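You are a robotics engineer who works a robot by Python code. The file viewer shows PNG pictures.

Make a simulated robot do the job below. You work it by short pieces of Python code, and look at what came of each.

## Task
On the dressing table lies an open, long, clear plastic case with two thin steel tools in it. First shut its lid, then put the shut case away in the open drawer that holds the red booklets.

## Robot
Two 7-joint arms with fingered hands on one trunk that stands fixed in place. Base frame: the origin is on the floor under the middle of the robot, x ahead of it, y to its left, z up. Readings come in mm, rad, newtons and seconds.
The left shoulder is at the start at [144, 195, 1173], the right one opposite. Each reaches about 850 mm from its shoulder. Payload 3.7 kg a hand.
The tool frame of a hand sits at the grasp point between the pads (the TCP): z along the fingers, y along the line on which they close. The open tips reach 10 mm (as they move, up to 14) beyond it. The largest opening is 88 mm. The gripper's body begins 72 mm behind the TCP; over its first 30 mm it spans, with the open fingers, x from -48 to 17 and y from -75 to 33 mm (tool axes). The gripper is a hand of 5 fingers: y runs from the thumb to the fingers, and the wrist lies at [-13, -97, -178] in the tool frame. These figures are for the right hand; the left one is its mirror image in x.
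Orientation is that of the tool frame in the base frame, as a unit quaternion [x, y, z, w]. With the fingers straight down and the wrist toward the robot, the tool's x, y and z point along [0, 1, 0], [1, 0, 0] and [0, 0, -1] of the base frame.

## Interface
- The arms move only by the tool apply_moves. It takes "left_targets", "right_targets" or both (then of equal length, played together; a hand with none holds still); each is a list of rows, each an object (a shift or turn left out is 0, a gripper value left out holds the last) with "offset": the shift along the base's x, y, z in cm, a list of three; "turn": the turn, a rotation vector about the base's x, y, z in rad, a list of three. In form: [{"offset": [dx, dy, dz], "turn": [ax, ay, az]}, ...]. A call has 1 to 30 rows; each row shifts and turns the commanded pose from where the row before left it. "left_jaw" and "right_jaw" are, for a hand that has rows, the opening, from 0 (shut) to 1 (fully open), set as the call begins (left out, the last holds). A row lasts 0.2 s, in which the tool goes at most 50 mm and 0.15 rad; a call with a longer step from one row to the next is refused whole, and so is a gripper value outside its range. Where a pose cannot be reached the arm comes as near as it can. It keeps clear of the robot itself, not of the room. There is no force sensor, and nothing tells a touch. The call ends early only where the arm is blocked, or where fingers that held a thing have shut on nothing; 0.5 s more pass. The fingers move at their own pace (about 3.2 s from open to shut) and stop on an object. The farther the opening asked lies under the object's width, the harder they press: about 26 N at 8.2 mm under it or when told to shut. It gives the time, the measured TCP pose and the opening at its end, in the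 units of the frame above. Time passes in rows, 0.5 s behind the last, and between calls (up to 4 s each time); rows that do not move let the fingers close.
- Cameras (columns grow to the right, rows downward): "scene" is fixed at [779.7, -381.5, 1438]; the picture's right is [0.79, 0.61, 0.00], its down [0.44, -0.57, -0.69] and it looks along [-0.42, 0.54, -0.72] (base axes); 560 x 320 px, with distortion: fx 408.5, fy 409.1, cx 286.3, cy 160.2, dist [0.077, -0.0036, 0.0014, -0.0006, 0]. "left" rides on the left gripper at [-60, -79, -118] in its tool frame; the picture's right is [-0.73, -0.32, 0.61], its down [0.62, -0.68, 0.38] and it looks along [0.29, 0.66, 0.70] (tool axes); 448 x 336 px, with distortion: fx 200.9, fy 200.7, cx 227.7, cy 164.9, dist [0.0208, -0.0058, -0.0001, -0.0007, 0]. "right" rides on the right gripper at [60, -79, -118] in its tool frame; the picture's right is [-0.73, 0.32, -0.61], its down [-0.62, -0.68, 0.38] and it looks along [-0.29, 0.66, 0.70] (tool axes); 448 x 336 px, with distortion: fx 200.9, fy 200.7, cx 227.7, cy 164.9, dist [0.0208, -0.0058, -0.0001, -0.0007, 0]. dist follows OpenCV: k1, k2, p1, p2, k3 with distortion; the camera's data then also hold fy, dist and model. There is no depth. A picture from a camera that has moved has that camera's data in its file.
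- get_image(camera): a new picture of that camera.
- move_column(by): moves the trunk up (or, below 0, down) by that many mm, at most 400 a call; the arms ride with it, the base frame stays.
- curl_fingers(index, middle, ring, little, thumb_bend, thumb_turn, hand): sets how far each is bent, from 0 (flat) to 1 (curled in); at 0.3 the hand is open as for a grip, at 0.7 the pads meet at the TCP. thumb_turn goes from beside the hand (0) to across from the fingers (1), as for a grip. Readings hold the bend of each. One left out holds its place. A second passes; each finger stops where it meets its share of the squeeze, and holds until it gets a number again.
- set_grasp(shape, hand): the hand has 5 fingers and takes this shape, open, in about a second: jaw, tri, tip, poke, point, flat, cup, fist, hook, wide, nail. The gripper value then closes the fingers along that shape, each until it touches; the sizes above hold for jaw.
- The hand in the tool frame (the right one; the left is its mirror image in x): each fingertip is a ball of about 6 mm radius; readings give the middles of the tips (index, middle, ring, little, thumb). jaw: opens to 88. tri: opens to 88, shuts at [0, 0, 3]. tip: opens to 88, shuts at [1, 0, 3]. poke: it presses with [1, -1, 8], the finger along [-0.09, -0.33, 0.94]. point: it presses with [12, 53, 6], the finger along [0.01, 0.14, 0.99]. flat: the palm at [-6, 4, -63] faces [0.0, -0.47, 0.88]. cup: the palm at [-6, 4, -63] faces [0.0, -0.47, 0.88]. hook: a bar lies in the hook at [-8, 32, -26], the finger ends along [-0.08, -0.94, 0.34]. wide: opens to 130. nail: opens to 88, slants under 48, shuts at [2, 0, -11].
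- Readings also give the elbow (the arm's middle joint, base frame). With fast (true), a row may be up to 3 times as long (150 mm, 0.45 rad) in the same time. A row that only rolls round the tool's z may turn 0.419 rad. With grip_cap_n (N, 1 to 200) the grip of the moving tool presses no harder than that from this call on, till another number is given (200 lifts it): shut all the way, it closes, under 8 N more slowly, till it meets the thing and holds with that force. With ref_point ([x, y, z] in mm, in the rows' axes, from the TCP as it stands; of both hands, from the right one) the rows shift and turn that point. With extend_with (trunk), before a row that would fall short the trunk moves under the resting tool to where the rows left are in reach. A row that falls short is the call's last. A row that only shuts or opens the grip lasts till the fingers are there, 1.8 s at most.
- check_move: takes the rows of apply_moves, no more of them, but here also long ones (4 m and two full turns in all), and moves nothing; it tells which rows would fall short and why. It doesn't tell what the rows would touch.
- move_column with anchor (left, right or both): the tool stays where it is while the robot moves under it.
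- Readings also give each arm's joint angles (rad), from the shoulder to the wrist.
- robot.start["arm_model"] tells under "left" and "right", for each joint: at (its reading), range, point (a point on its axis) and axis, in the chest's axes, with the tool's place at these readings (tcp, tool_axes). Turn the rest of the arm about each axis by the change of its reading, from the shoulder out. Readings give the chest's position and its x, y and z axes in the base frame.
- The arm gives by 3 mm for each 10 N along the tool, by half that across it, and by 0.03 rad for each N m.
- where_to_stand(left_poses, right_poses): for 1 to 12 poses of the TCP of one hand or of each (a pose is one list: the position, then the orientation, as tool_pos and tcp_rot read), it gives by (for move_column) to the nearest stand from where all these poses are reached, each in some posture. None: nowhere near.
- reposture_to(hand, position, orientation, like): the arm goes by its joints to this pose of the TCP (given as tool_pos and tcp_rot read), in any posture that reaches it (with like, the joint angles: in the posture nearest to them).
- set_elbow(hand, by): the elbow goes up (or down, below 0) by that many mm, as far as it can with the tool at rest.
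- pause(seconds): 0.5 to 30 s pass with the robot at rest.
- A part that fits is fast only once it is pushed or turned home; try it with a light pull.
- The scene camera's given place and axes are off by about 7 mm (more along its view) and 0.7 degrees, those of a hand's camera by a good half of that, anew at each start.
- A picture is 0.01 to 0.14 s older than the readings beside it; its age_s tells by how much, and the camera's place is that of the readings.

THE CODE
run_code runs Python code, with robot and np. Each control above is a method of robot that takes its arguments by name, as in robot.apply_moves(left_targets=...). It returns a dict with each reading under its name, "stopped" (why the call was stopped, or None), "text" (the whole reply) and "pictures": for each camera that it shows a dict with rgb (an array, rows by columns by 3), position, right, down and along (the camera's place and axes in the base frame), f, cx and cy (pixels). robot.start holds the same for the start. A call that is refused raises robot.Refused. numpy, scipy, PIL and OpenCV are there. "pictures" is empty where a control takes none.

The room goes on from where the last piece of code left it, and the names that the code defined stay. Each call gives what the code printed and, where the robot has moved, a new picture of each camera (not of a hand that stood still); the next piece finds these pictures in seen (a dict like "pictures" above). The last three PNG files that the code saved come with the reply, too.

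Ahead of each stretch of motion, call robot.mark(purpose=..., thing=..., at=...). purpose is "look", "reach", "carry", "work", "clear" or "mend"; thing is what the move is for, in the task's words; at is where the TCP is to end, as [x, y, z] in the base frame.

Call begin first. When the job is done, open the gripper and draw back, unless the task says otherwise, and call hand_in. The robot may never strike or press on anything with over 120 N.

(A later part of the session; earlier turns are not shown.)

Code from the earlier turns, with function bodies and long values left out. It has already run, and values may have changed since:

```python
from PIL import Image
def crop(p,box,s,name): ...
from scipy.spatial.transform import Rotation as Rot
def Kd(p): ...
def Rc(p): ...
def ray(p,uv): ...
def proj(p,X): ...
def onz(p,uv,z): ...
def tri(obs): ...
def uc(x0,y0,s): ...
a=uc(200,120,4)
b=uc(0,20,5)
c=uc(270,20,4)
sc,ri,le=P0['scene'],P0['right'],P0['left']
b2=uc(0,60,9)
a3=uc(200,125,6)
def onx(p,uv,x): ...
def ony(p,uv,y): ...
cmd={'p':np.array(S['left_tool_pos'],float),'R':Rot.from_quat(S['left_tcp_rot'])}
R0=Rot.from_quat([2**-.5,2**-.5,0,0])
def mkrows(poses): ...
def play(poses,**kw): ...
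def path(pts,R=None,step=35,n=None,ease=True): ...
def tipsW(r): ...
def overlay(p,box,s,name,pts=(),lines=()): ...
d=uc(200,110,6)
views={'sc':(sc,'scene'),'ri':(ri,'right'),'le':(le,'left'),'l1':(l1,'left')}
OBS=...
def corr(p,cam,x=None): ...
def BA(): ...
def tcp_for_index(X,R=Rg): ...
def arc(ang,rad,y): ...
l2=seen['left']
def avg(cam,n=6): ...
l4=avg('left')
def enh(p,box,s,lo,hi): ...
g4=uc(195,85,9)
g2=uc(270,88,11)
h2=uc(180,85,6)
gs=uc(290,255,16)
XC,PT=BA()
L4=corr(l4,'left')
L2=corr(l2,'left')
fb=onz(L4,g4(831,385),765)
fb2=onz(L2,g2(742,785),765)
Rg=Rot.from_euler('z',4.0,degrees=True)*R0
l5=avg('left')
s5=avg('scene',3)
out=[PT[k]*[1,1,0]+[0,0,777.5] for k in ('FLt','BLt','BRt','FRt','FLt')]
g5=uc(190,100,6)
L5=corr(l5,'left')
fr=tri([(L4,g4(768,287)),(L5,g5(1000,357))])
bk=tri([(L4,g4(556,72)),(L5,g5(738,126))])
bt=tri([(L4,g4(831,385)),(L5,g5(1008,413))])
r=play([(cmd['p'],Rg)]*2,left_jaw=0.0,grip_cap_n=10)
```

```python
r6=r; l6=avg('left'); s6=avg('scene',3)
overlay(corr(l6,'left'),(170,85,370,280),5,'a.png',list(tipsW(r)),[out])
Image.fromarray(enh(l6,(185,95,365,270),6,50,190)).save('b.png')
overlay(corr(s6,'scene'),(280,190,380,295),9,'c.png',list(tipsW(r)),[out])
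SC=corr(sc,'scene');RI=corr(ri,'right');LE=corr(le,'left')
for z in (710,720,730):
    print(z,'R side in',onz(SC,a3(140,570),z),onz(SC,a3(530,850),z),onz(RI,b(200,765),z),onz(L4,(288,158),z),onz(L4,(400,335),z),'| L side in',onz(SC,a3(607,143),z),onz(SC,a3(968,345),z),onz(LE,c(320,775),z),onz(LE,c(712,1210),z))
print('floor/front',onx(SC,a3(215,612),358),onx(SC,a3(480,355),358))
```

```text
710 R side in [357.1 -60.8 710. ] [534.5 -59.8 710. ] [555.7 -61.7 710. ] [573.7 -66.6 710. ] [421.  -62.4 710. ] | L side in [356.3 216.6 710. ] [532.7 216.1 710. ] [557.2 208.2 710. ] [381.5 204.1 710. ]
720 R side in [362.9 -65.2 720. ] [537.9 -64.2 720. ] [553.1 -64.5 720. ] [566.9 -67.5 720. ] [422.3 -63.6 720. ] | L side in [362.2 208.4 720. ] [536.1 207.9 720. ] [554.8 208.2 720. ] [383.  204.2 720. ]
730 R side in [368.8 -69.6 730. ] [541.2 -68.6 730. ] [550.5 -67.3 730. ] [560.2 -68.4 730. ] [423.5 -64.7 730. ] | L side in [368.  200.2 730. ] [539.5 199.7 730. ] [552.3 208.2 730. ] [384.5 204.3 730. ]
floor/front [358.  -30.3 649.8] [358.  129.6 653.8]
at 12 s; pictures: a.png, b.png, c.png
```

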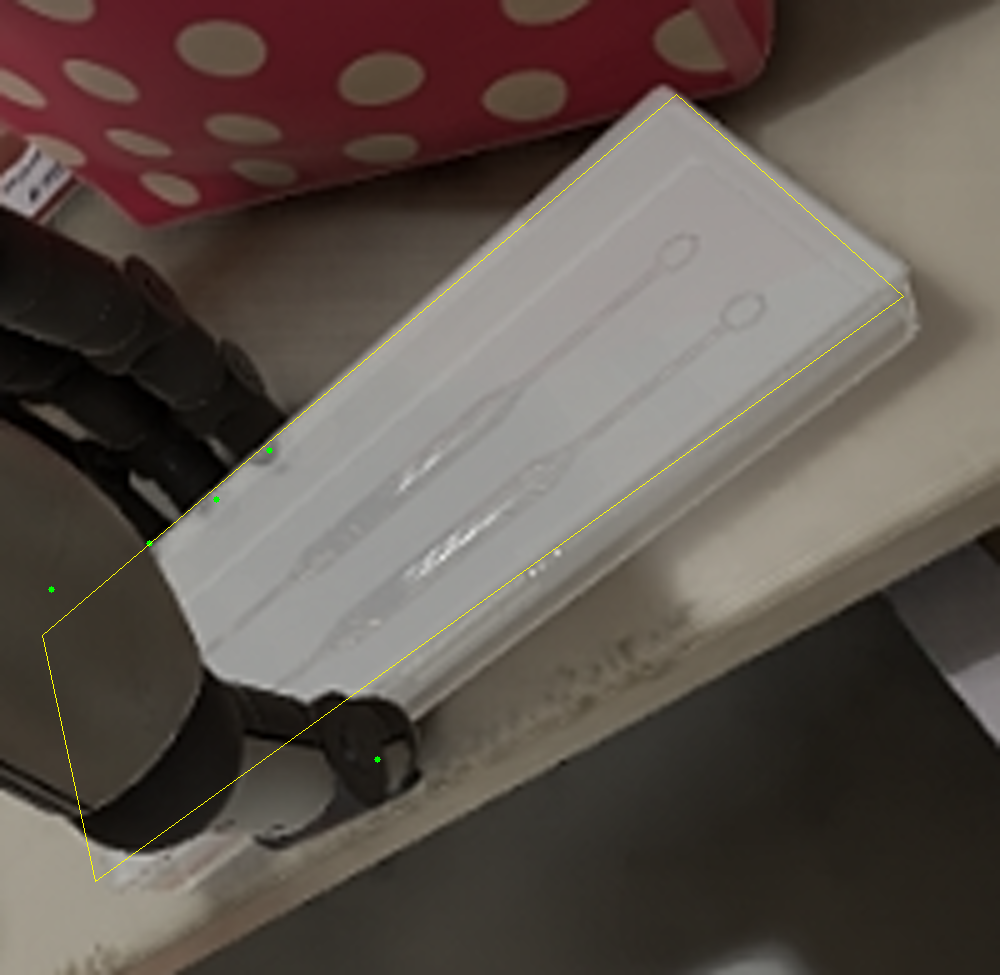

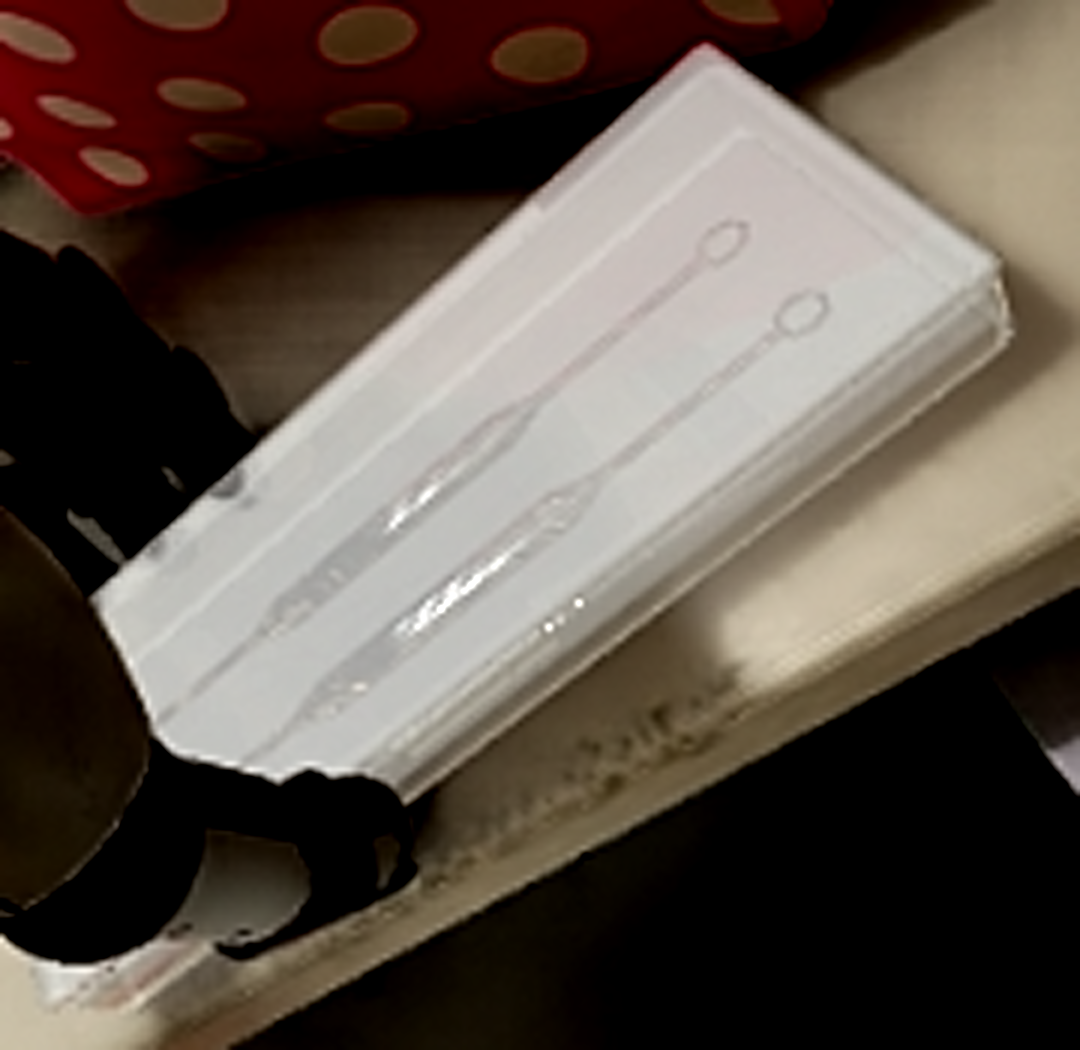

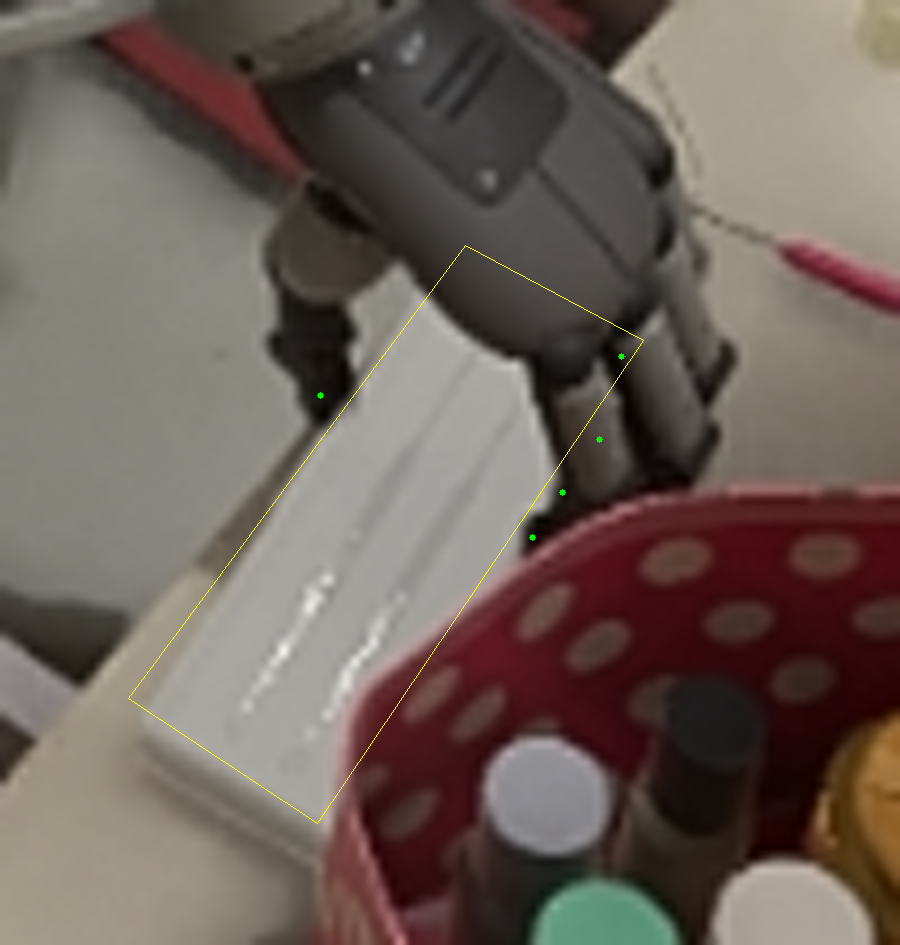

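```python
robot.mark(purpose='carry',thing='shut plastic case',at=[467,41,668])
r=play([(np.array([582,2.5,780.]),Rg),(np.array([579,3,788.]),Rg),(np.array([574,4,794.]),Rg)])
r7=r; l7=avg('left',3)
Image.fromarray(enh(l7,(185,95,365,270),6,30,200)).save('b.png')
```

```text
t: 13.4
left_tool_pos: [574.3, 2.6, 795.8]
left_tcp_rot: [0.683, 0.73, -0.001, 0.002]
left_finger_gap: 39.5
left_shape: jaw
left_bend: [0.52, 0.52, 0.52, 0.57, 0.52, 1.0]
left_fingertips: [[-4.9, 25.6, 2.4], [8.2, 25.5, 3.0], [22.7, 25.9, 1.0], [36.3, 22.4, -10.0], [-0.2, -28.5, 3.4]]
left_joint angles: [0.908, 0.326, -1.047, 1.862, 0.091, -1.583, 1.127]
left_elbow: [335.3, 278.0, 910.9]
left joints allow a turn about the tool's z of: [4.189, -0.698]
trunk travel left (down, up): [-194.0, 221.0]
chest position: [125.2, -1.3, 1179.0]
chest axes: [[0.9488, 0.0, -0.316], [0.0, 1.0, 0.0], [0.316, 0.0, 0.9488]]
stopped None cmd [574.   4. 794.]
at 13 s; pictures: scene, left, b.png
```

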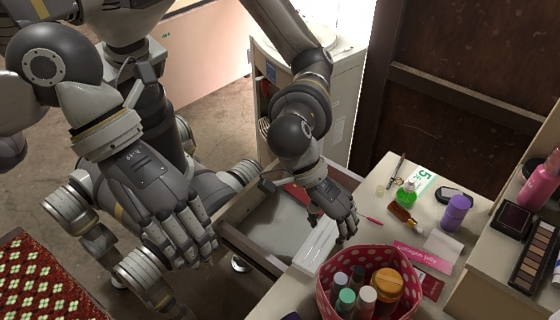

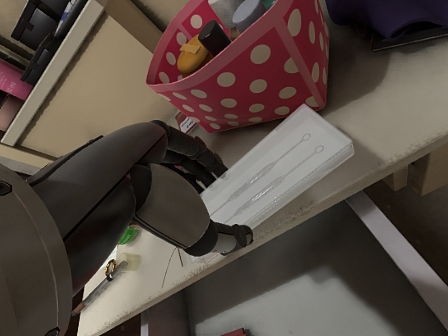

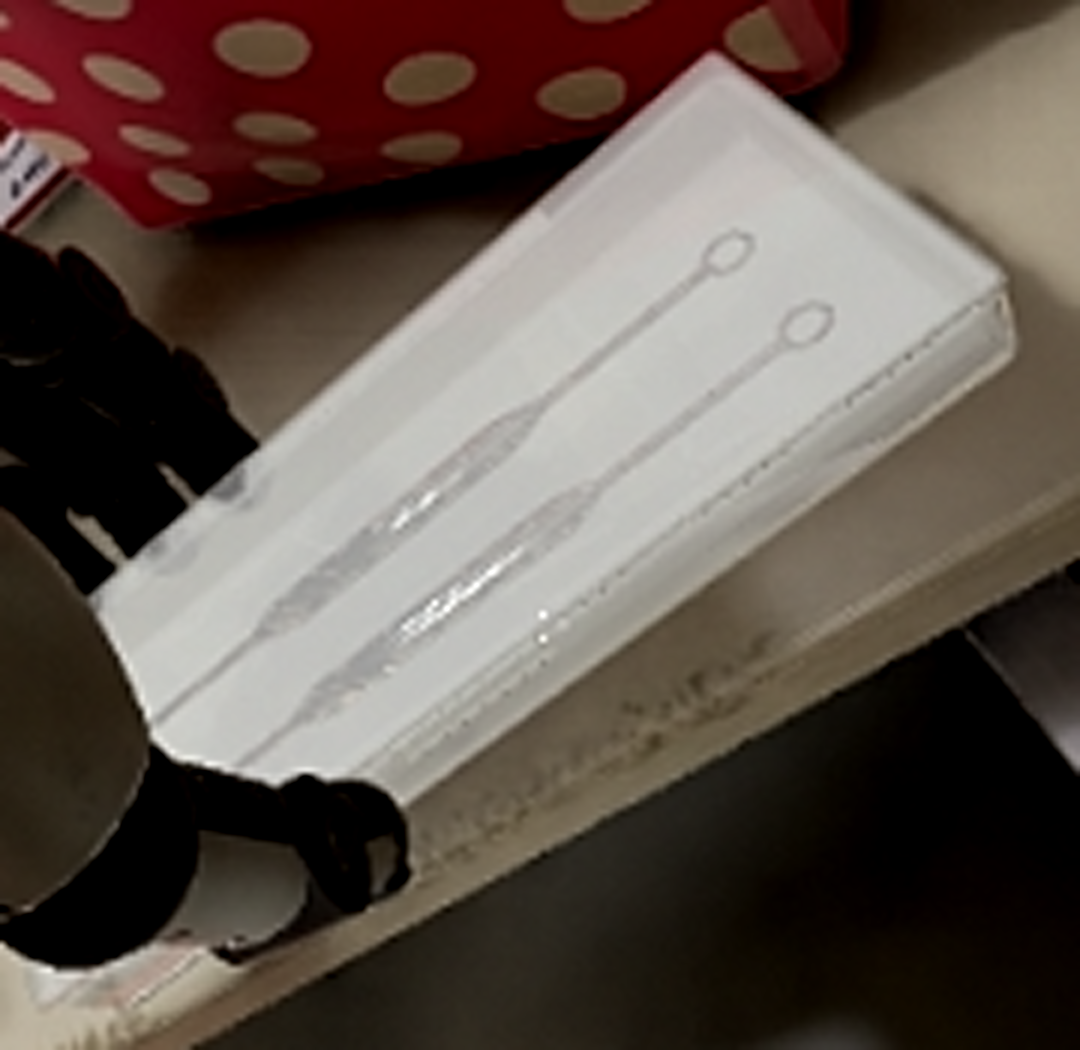

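```python
Rp=Rot.from_euler('z',-1.0,degrees=True)*R0
r=play(path([[540,16,798],[495,34,794],[476,40,778],[470,42,750],[470,42,700]],Rp,n=11))
r8=r; l8=avg('left',4); s8=avg('scene',4)
Image.fromarray(enh(l8,(100,0,448,336),3,0,190)).save('a.png')
crop(s8,(200,125,370,295),6,'b.png')
Image.fromarray(enh(l4,(110,140,448,336),3,0,130)).save('c.png')
```

```text
t: 16.0
left_tool_pos: [469.6, 41.2, 699.7]
left_tcp_rot: [0.713, 0.702, -0.001, -0.002]
left_finger_gap: 39.5
left_shape: jaw
left_bend: [0.52, 0.52, 0.52, 0.57, 0.53, 1.0]
left_fingertips: [[-4.9, 25.6, 2.4], [8.2, 25.5, 3.0], [22.7, 25.9, 1.0], [36.3, 22.4, -10.0], [-0.2, -28.5, 3.4]]
left_joint angles: [0.665, 0.534, -1.201, 1.993, -0.098, -1.388, 1.257]
left_elbow: [255.0, 341.7, 893.4]
left joints allow a turn about the tool's z of: [4.712, -1.745]
trunk travel left (down, up): [-194.0, 221.0]
chest position: [125.4, -1.2, 1178.7]
chest axes: [[0.9485, 0.0, -0.3169], [0.0, 1.0, -0.0001], [0.3169, 0.0001, 0.9485]]
stopped None cmd [470.  42. 700.]
at 16 s; pictures: scene, left, a.png, b.png, c.png
```

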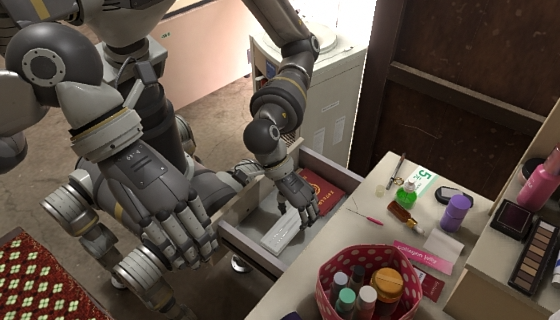

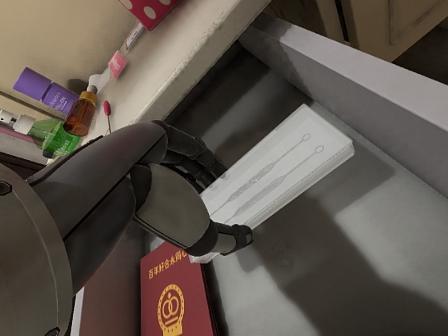

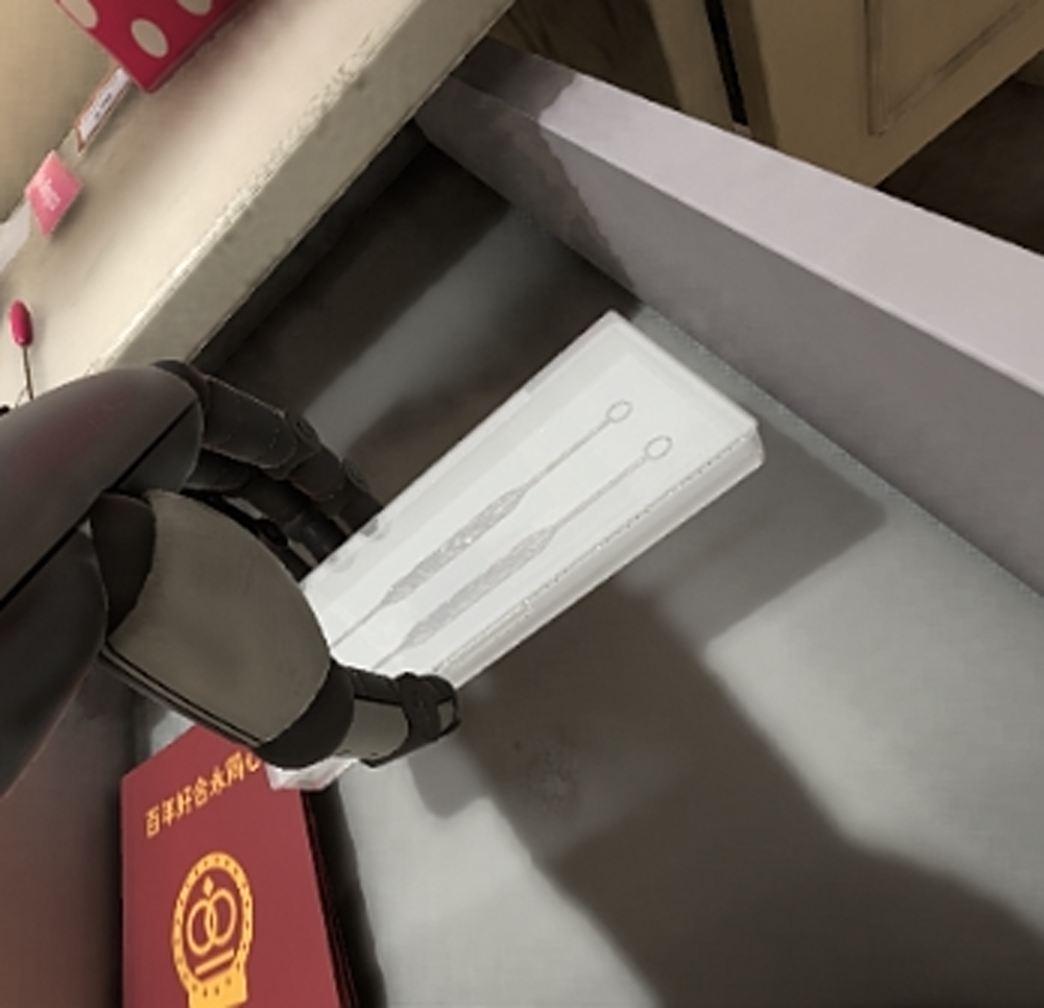

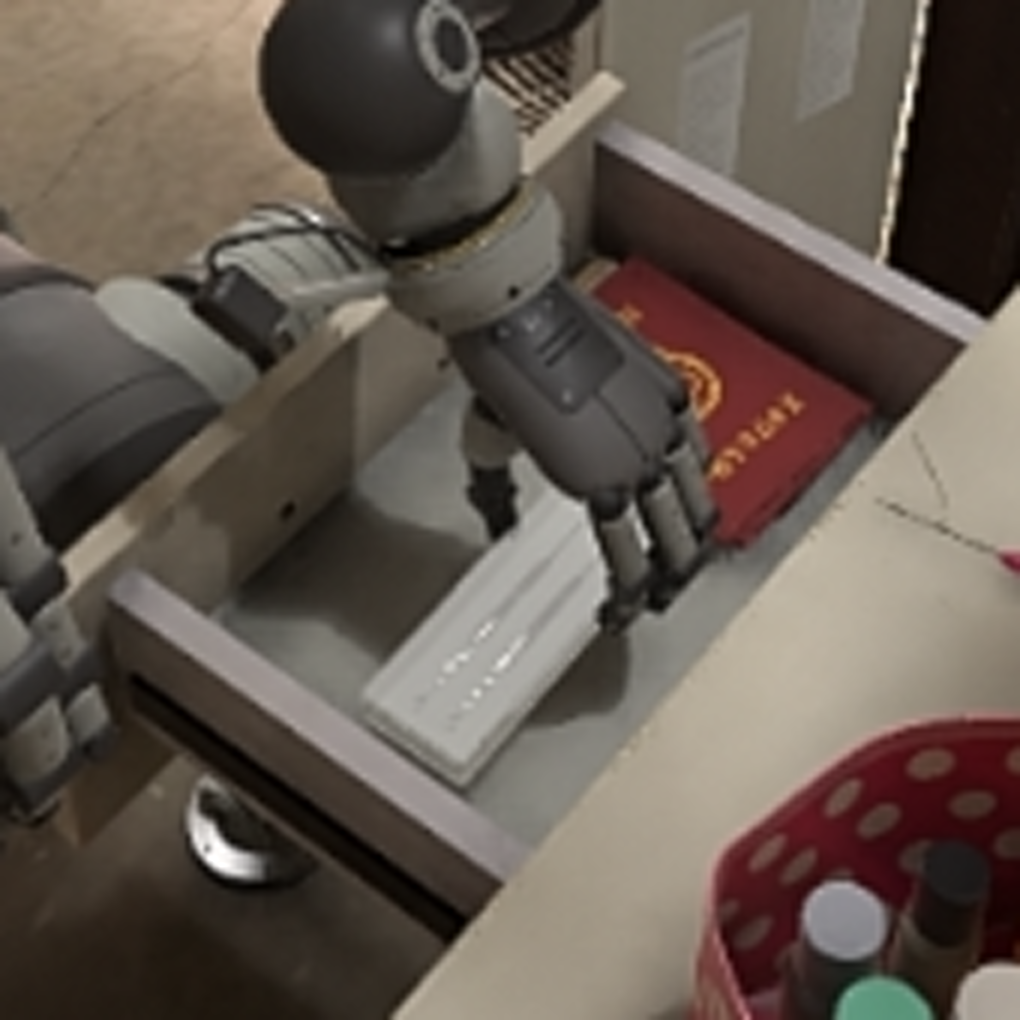

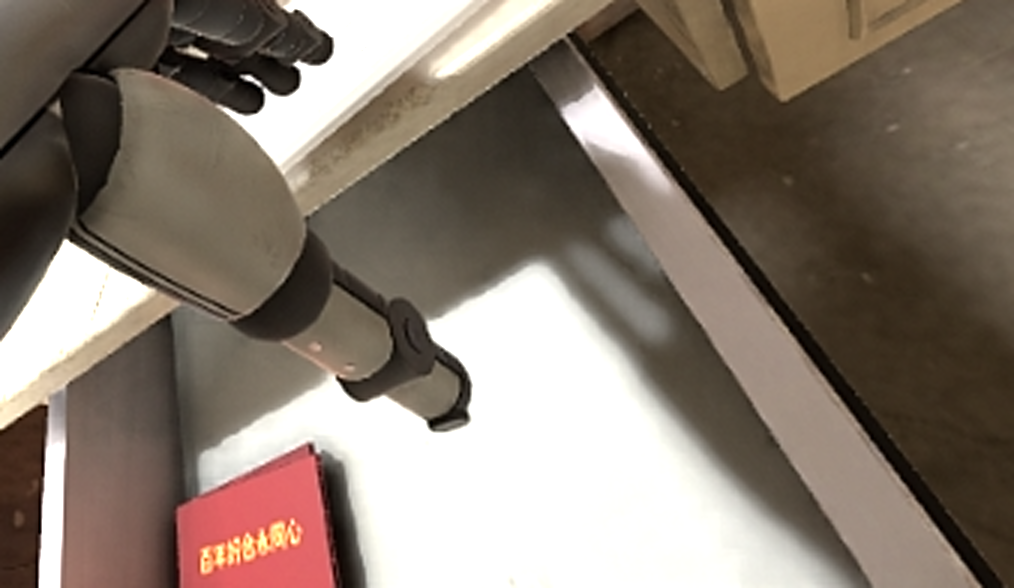

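```python
g8=uc(100,0,3); L8=corr(l8,'left'); h4=uc(110,140,3)
print('stain',tri([(SC,a3(470,577)),(L8,g8(550,785))]), tri([(sc,a3(470,577)),(l8,g8(550,785))]))
print('wall top',[onz(L8,g8(*uv),720) for uv in [(540,122),(1040,395)]])
for z in (648,654,660): print(z,'wall foot',[onz(L8,g8(*uv),z) for uv in [(640,300),(1040,595)]], 'left wall foot',onz(L4,h4(178,400),z),onz(L4,h4(186,490),z),onz(L8,g8(135,730),z))
print('booklet corner',tri([(L8,g8(121,778)),(L4,h4(176,507)),(SC,a(583,291)),(LE,c(440,875))]))
print('booklet edge',[onz(L8,g8(*uv),668) for uv in [(302,800),(340,1000)]])
print('case ends',[onz(L8,g8(*uv),702) for uv in [(612,310),(758,420),(274,787)]],[onz(corr(s8,'scene'),a3(*uv),702) for uv in [(362,697),(462,765)]])
print('case corner',tri([(L8,g8(758,420)),(SC,a3(362,697))]),tri([(L8,g8(612,310)),(SC,a3(462,765))]))
```

```text
stain (array([426. ,  40.8, 654.6]), array([0.4, 0.4])) (array([427.3,  39.9, 661. ]), array([0.1, 0.1]))
wall top [array([541.4, -64.1, 720. ]), array([419.9, -63.6, 720. ])]
648 wall foot [array([536.1, -65.1, 648. ]), array([410.6, -65.5, 648. ])] left wall foot [561.9 210.6 648. ] [517.6 209.9 648. ] [538.  210.4 648. ]
654 wall foot [array([531. , -63.5, 654. ]), array([409.9, -63.9, 654. ])] left wall foot [559.2 203.6 654. ] [515.9 203.  654. ] [532.8 202.3 654. ]
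660 wall foot [array([525.8, -61.8, 660. ]), array([409.1, -62.2, 660. ])] left wall foot [556.4 196.6 660. ] [514.2 196.  660. ] [527.6 194.2 660. ]
booklet corner (array([506.6, 196.9, 667.2]), array([1.3, 1.5, 2.2, 2. ]))
booklet edge [array([455.6, 109.2, 668. ]), array([407.7, 113. , 668. ])]
case ends [array([493. , -44.8, 702. ]), array([448.8, -45.7, 702. ]), array([447.6,  87.8, 702. ])] [array([450.1, -47.2, 702. ]), array([494.1, -46. , 702. ])]
case corner (array([449.5, -46.3, 700.4]), array([0.2, 0.2])) (array([493.8, -45.2, 700.9]), array([0.3, 0.3]))
at 16 s; pictures: none, as the robot has not moved
```

```python
r=play([(np.array([470,42.5,z]),Rp) for z in (688,677,671,668)])
r9=r; l9=avg('left',4); s9=avg('scene',2)
Image.fromarray(np.hstack([enh(l8,(270,85,400,230),5,0,190),enh(l9,(270,85,400,230),5,0,190)])).save('a.png')
Image.fromarray(enh(l9,(130,80,400,320),4,0,190)).save('b.png')
```

```text
t: 17.2
left_tool_pos: [468.5, 40.3, 668.1]
left_tcp_rot: [0.713, 0.701, -0.002, -0.002]
left_finger_gap: 39.8
left_shape: jaw
left_bend: [0.52, 0.52, 0.52, 0.57, 0.53, 1.0]
left_fingertips: [[-4.9, 25.6, 2.4], [8.2, 25.5, 3.0], [22.9, 25.6, -0.5], [36.3, 22.4, -10.0], [0.0, -28.1, 2.1]]
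left_joint angles: [0.637, 0.517, -1.21, 1.895, -0.136, -1.299, 1.278]
left_elbow: [248.8, 336.7, 888.9]
left joints allow a turn about the tool's z of: [1.396, -1.92]
trunk travel left (down, up): [-194.0, 221.0]
chest position: [125.5, -1.3, 1178.6]
chest axes: [[0.9484, 0.0, -0.317], [0.0, 1.0, 0.0], [0.317, 0.0, 0.9484]]
stopped None cmd [470.   42.5 668. ]
at 17 s; pictures: scene, left, a.png, b.png
```

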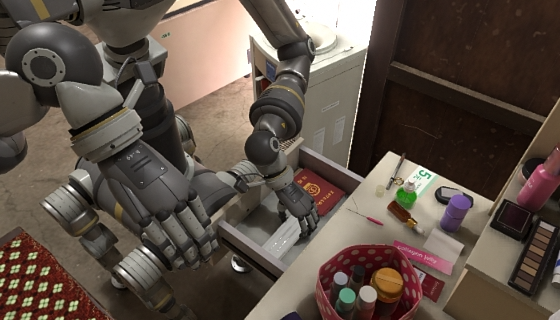

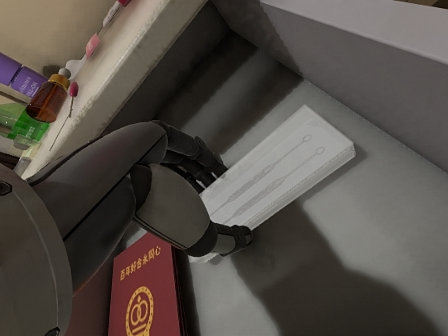

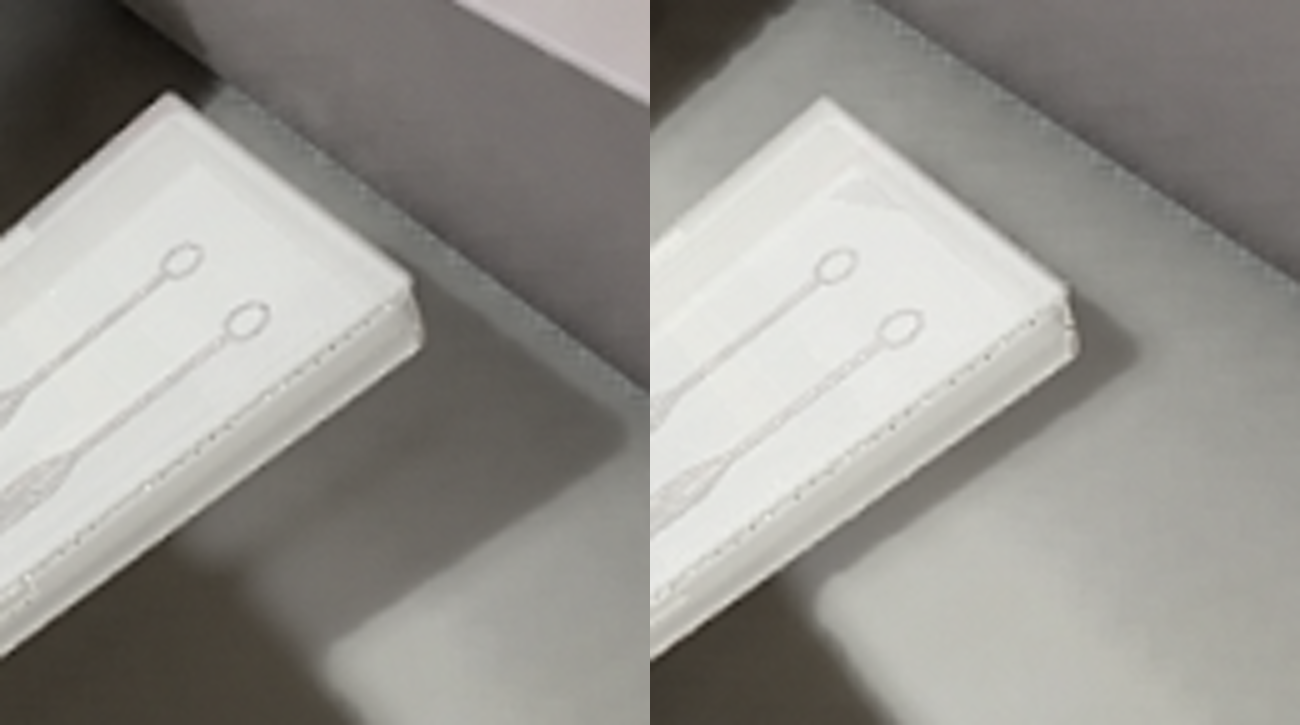

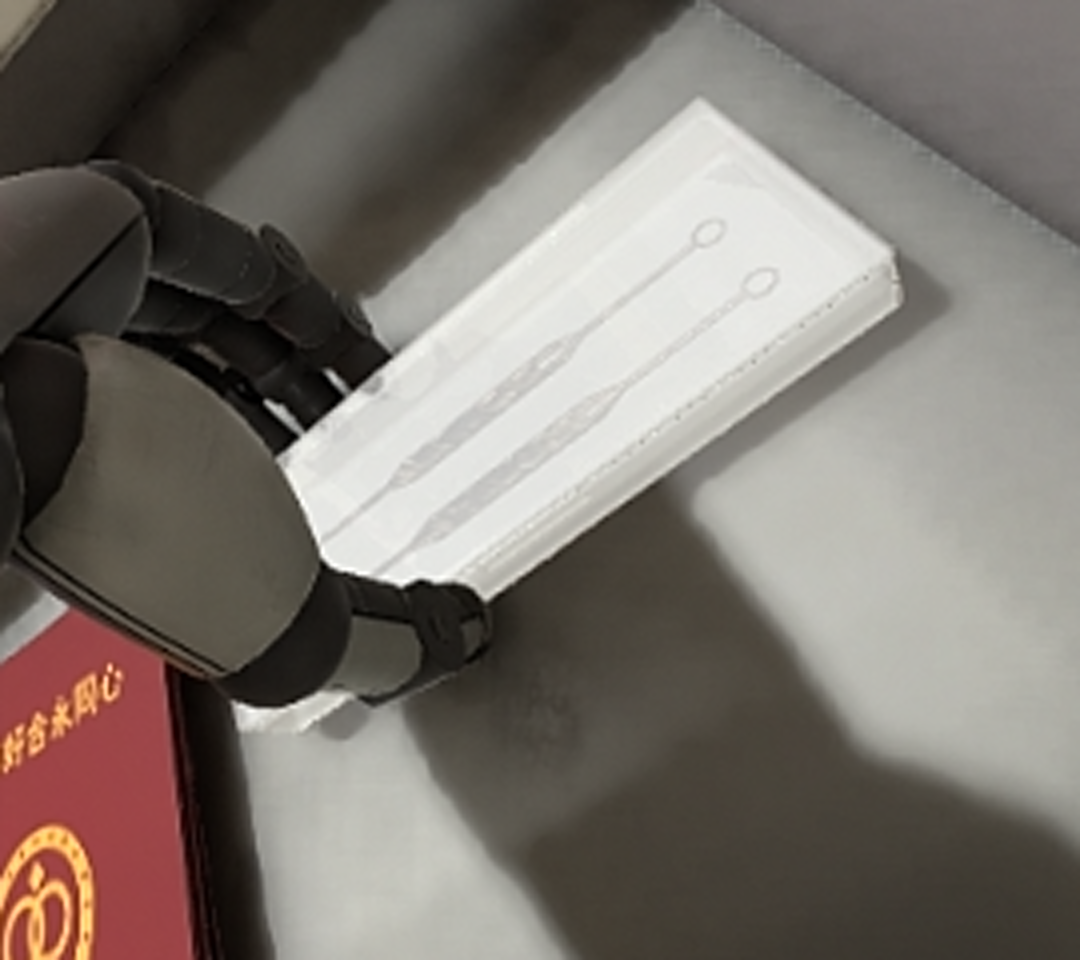

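```python
r=play([(np.array([470,42.5,666.3]),Rp)])
l10=robot.get_image(camera='left')['pictures']['left']
robot.mark(purpose='clear',thing='shut plastic case',at=[470,110,880])
r=play([(cmd['p'],Rp)],left_jaw=0.72)
l11=avg('left',3)
Image.fromarray(np.hstack([enh(l10,(270,85,400,230),5,0,190),enh(l11,(270,85,400,230),5,0,190)])).save('a.png')
print(tipsW(r))
```

```text
t: 17.6
left_tool_pos: [470.5, 41.4, 666.7]
left_tcp_rot: [0.713, 0.701, -0.002, -0.002]
left_finger_gap: 39.8
left_shape: jaw
left_bend: [0.52, 0.52, 0.52, 0.57, 0.53, 1.0]
left_fingertips: [[-4.9, 25.6, 2.4], [8.2, 25.5, 3.0], [22.9, 25.6, -0.5], [36.3, 22.4, -10.0], [1.5, -28.0, 1.9]]
left_joint angles: [0.637, 0.513, -1.208, 1.888, -0.138, -1.295, 1.278]
left_elbow: [246.9, 330.0, 886.5]
left joints allow a turn about the tool's z of: [1.396, -1.92]
trunk travel left (down, up): [-194.0, 221.0]
chest position: [125.5, -1.3, 1178.6]
chest axes: [[0.9484, 0.0, -0.317], [0.0, 1.0, 0.0], [0.317, 0.0, 0.9484]]
stopped None cmd [470.   42.5 666.3]
t: 19.3
left_tool_pos: [470.6, 41.3, 666.8]
left_tcp_rot: [0.713, 0.702, -0.001, -0.002]
left_finger_gap: 63.8
left_shape: jaw
left_bend: [0.41, 0.41, 0.42, 0.42, 0.41, 0.99]
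left_fingertips: [[-4.9, 38.4, 3.0], [9.0, 37.9, 4.2], [23.5, 37.8, 0.0], [35.1, 38.4, -11.5], [0.3, -38.7, 3.4]]
left_joint angles: [0.637, 0.513, -1.208, 1.888, -0.138, -1.295, 1.278]
left_elbow: [246.9, 330.0, 886.5]
left joints allow a turn about the tool's z of: [1.396, -1.92]
trunk travel left (down, up): [-194.0, 221.0]
chest position: [125.5, -1.3, 1178.6]
chest axes: [[0.9484, 0.0, -0.317], [0.0, 1.0, 0.0], [0.317, 0.0, 0.9484]]
stopped None cmd [470.   42.5 666.3]
[[508.9  35.8 663.6]
 [508.6  49.7 662.5]
 [508.8  64.2 666.7]
 [509.6  75.8 678.2]
 [431.9  42.2 663.6]]
at 19 s; pictures: scene, left, a.png
```

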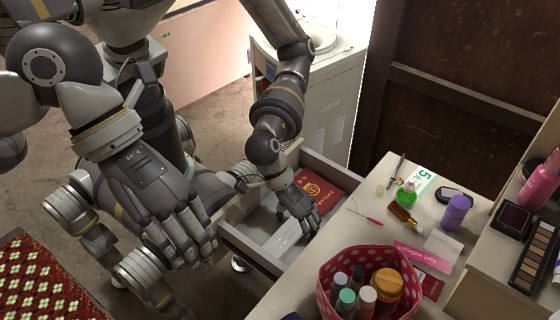

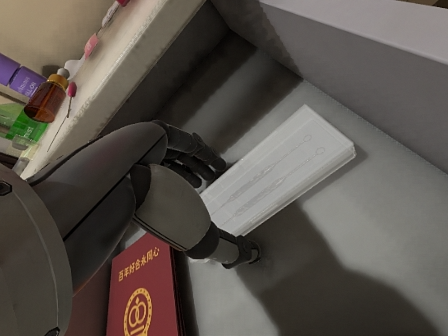

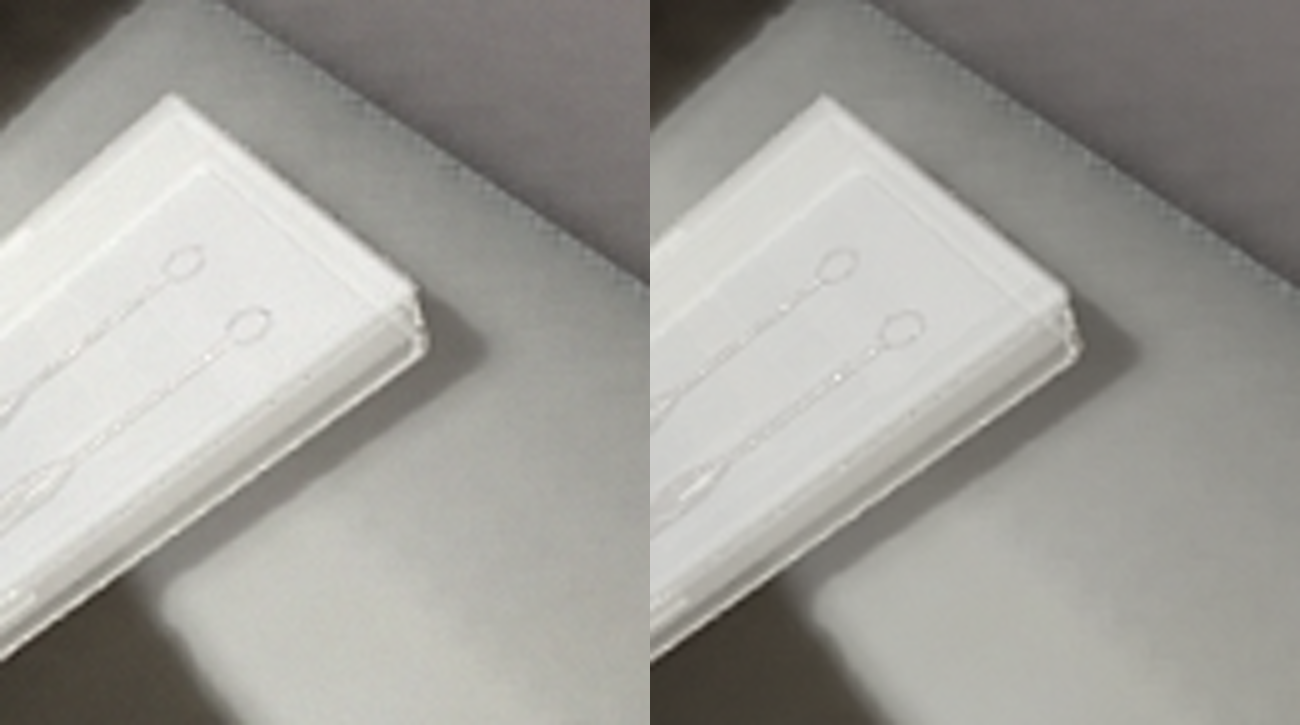

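```python
r=play(path([[470,42.5,770],[470,60,825],[470,110,880]],Rp,n=8),left_jaw=1.0)
sE=avg('scene',4); lE=avg('left',4)
Image.fromarray(np.vstack([enh(sc,(200,130,490,320),3,0,255),enh(sE,(200,130,490,320),3,0,255)])).save('a.png')
Image.fromarray(enh(sE,(245,185,330,275),10,20,220)).save('b.png')
```

```text
t: 21.3
left_tool_pos: [470.2, 109.5, 879.8]
left_tcp_rot: [0.713, 0.701, -0.002, -0.001]
left_finger_gap: 87.9
left_shape: jaw
left_bend: [0.3, 0.3, 0.3, 0.3, 0.3, 0.97]
left_fingertips: [[-5.5, 49.6, 2.0], [9.0, 49.9, 4.1], [23.2, 51.4, 0.1], [36.0, 48.1, -15.8], [-0.3, -50.5, 0.7]]
left_joint angles: [0.812, 0.726, -0.916, 2.475, 0.295, -1.765, 1.126]
left_elbow: [283.6, 399.0, 949.6]
left joints allow a turn about the tool's z of: [4.538, -0.349]
trunk travel left (down, up): [-194.0, 221.0]
chest position: [125.0, -1.3, 1179.1]
chest axes: [[0.9489, 0.0, -0.3155], [0.0, 1.0, 0.0], [0.3155, 0.0, 0.9489]]
stopped None cmd [470. 110. 880.]
at 21 s; pictures: scene, left, a.png, b.png
```

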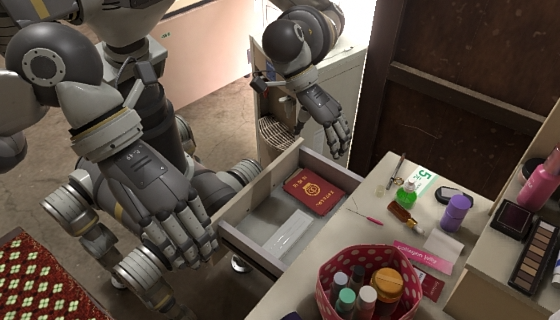

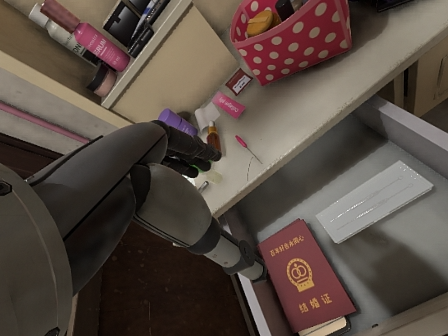

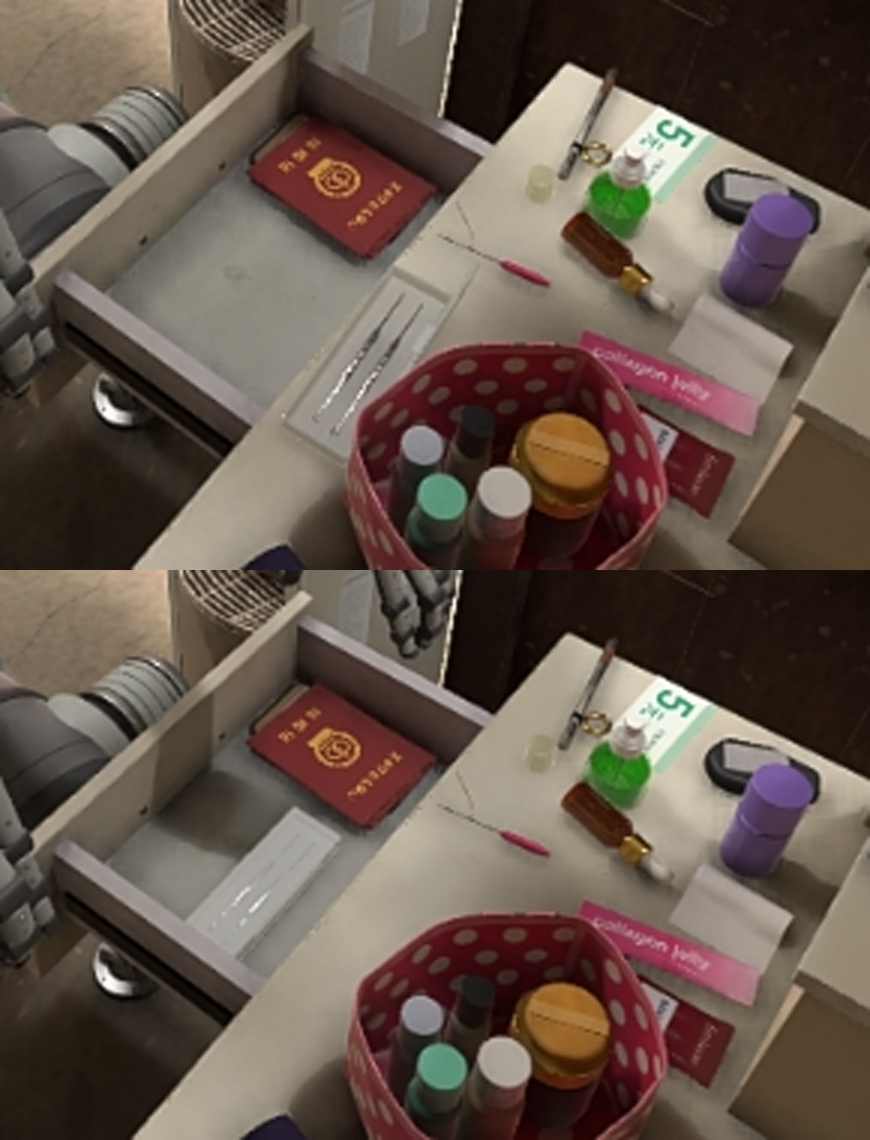

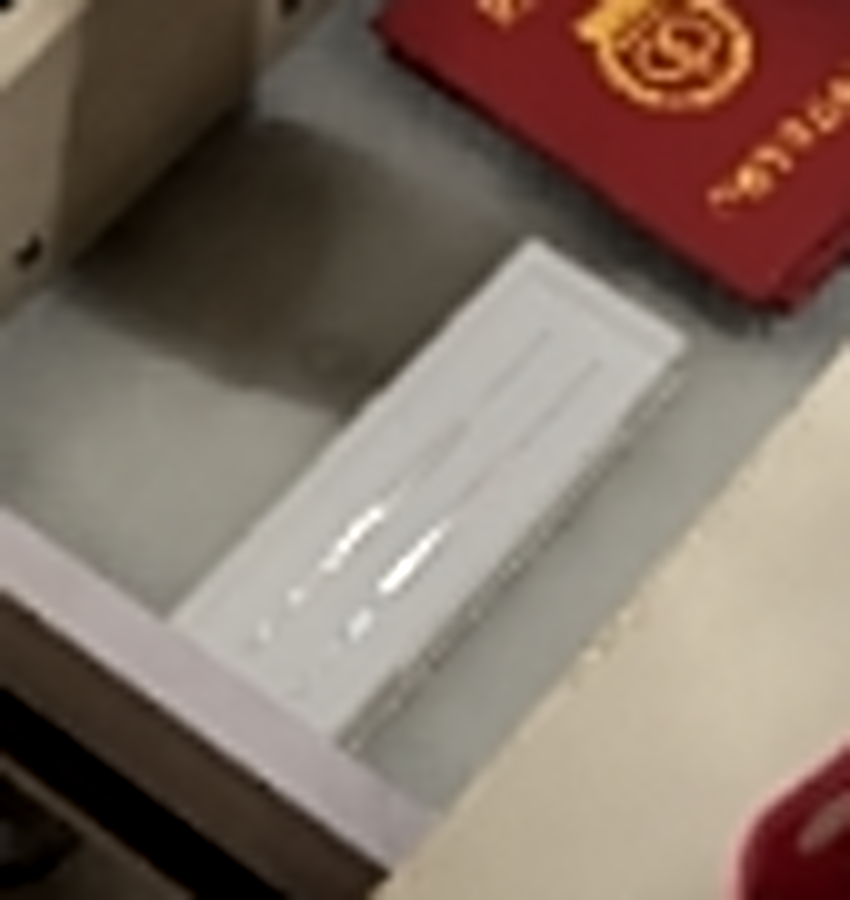

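Request:
hand_in()

```text
Handed in.
```

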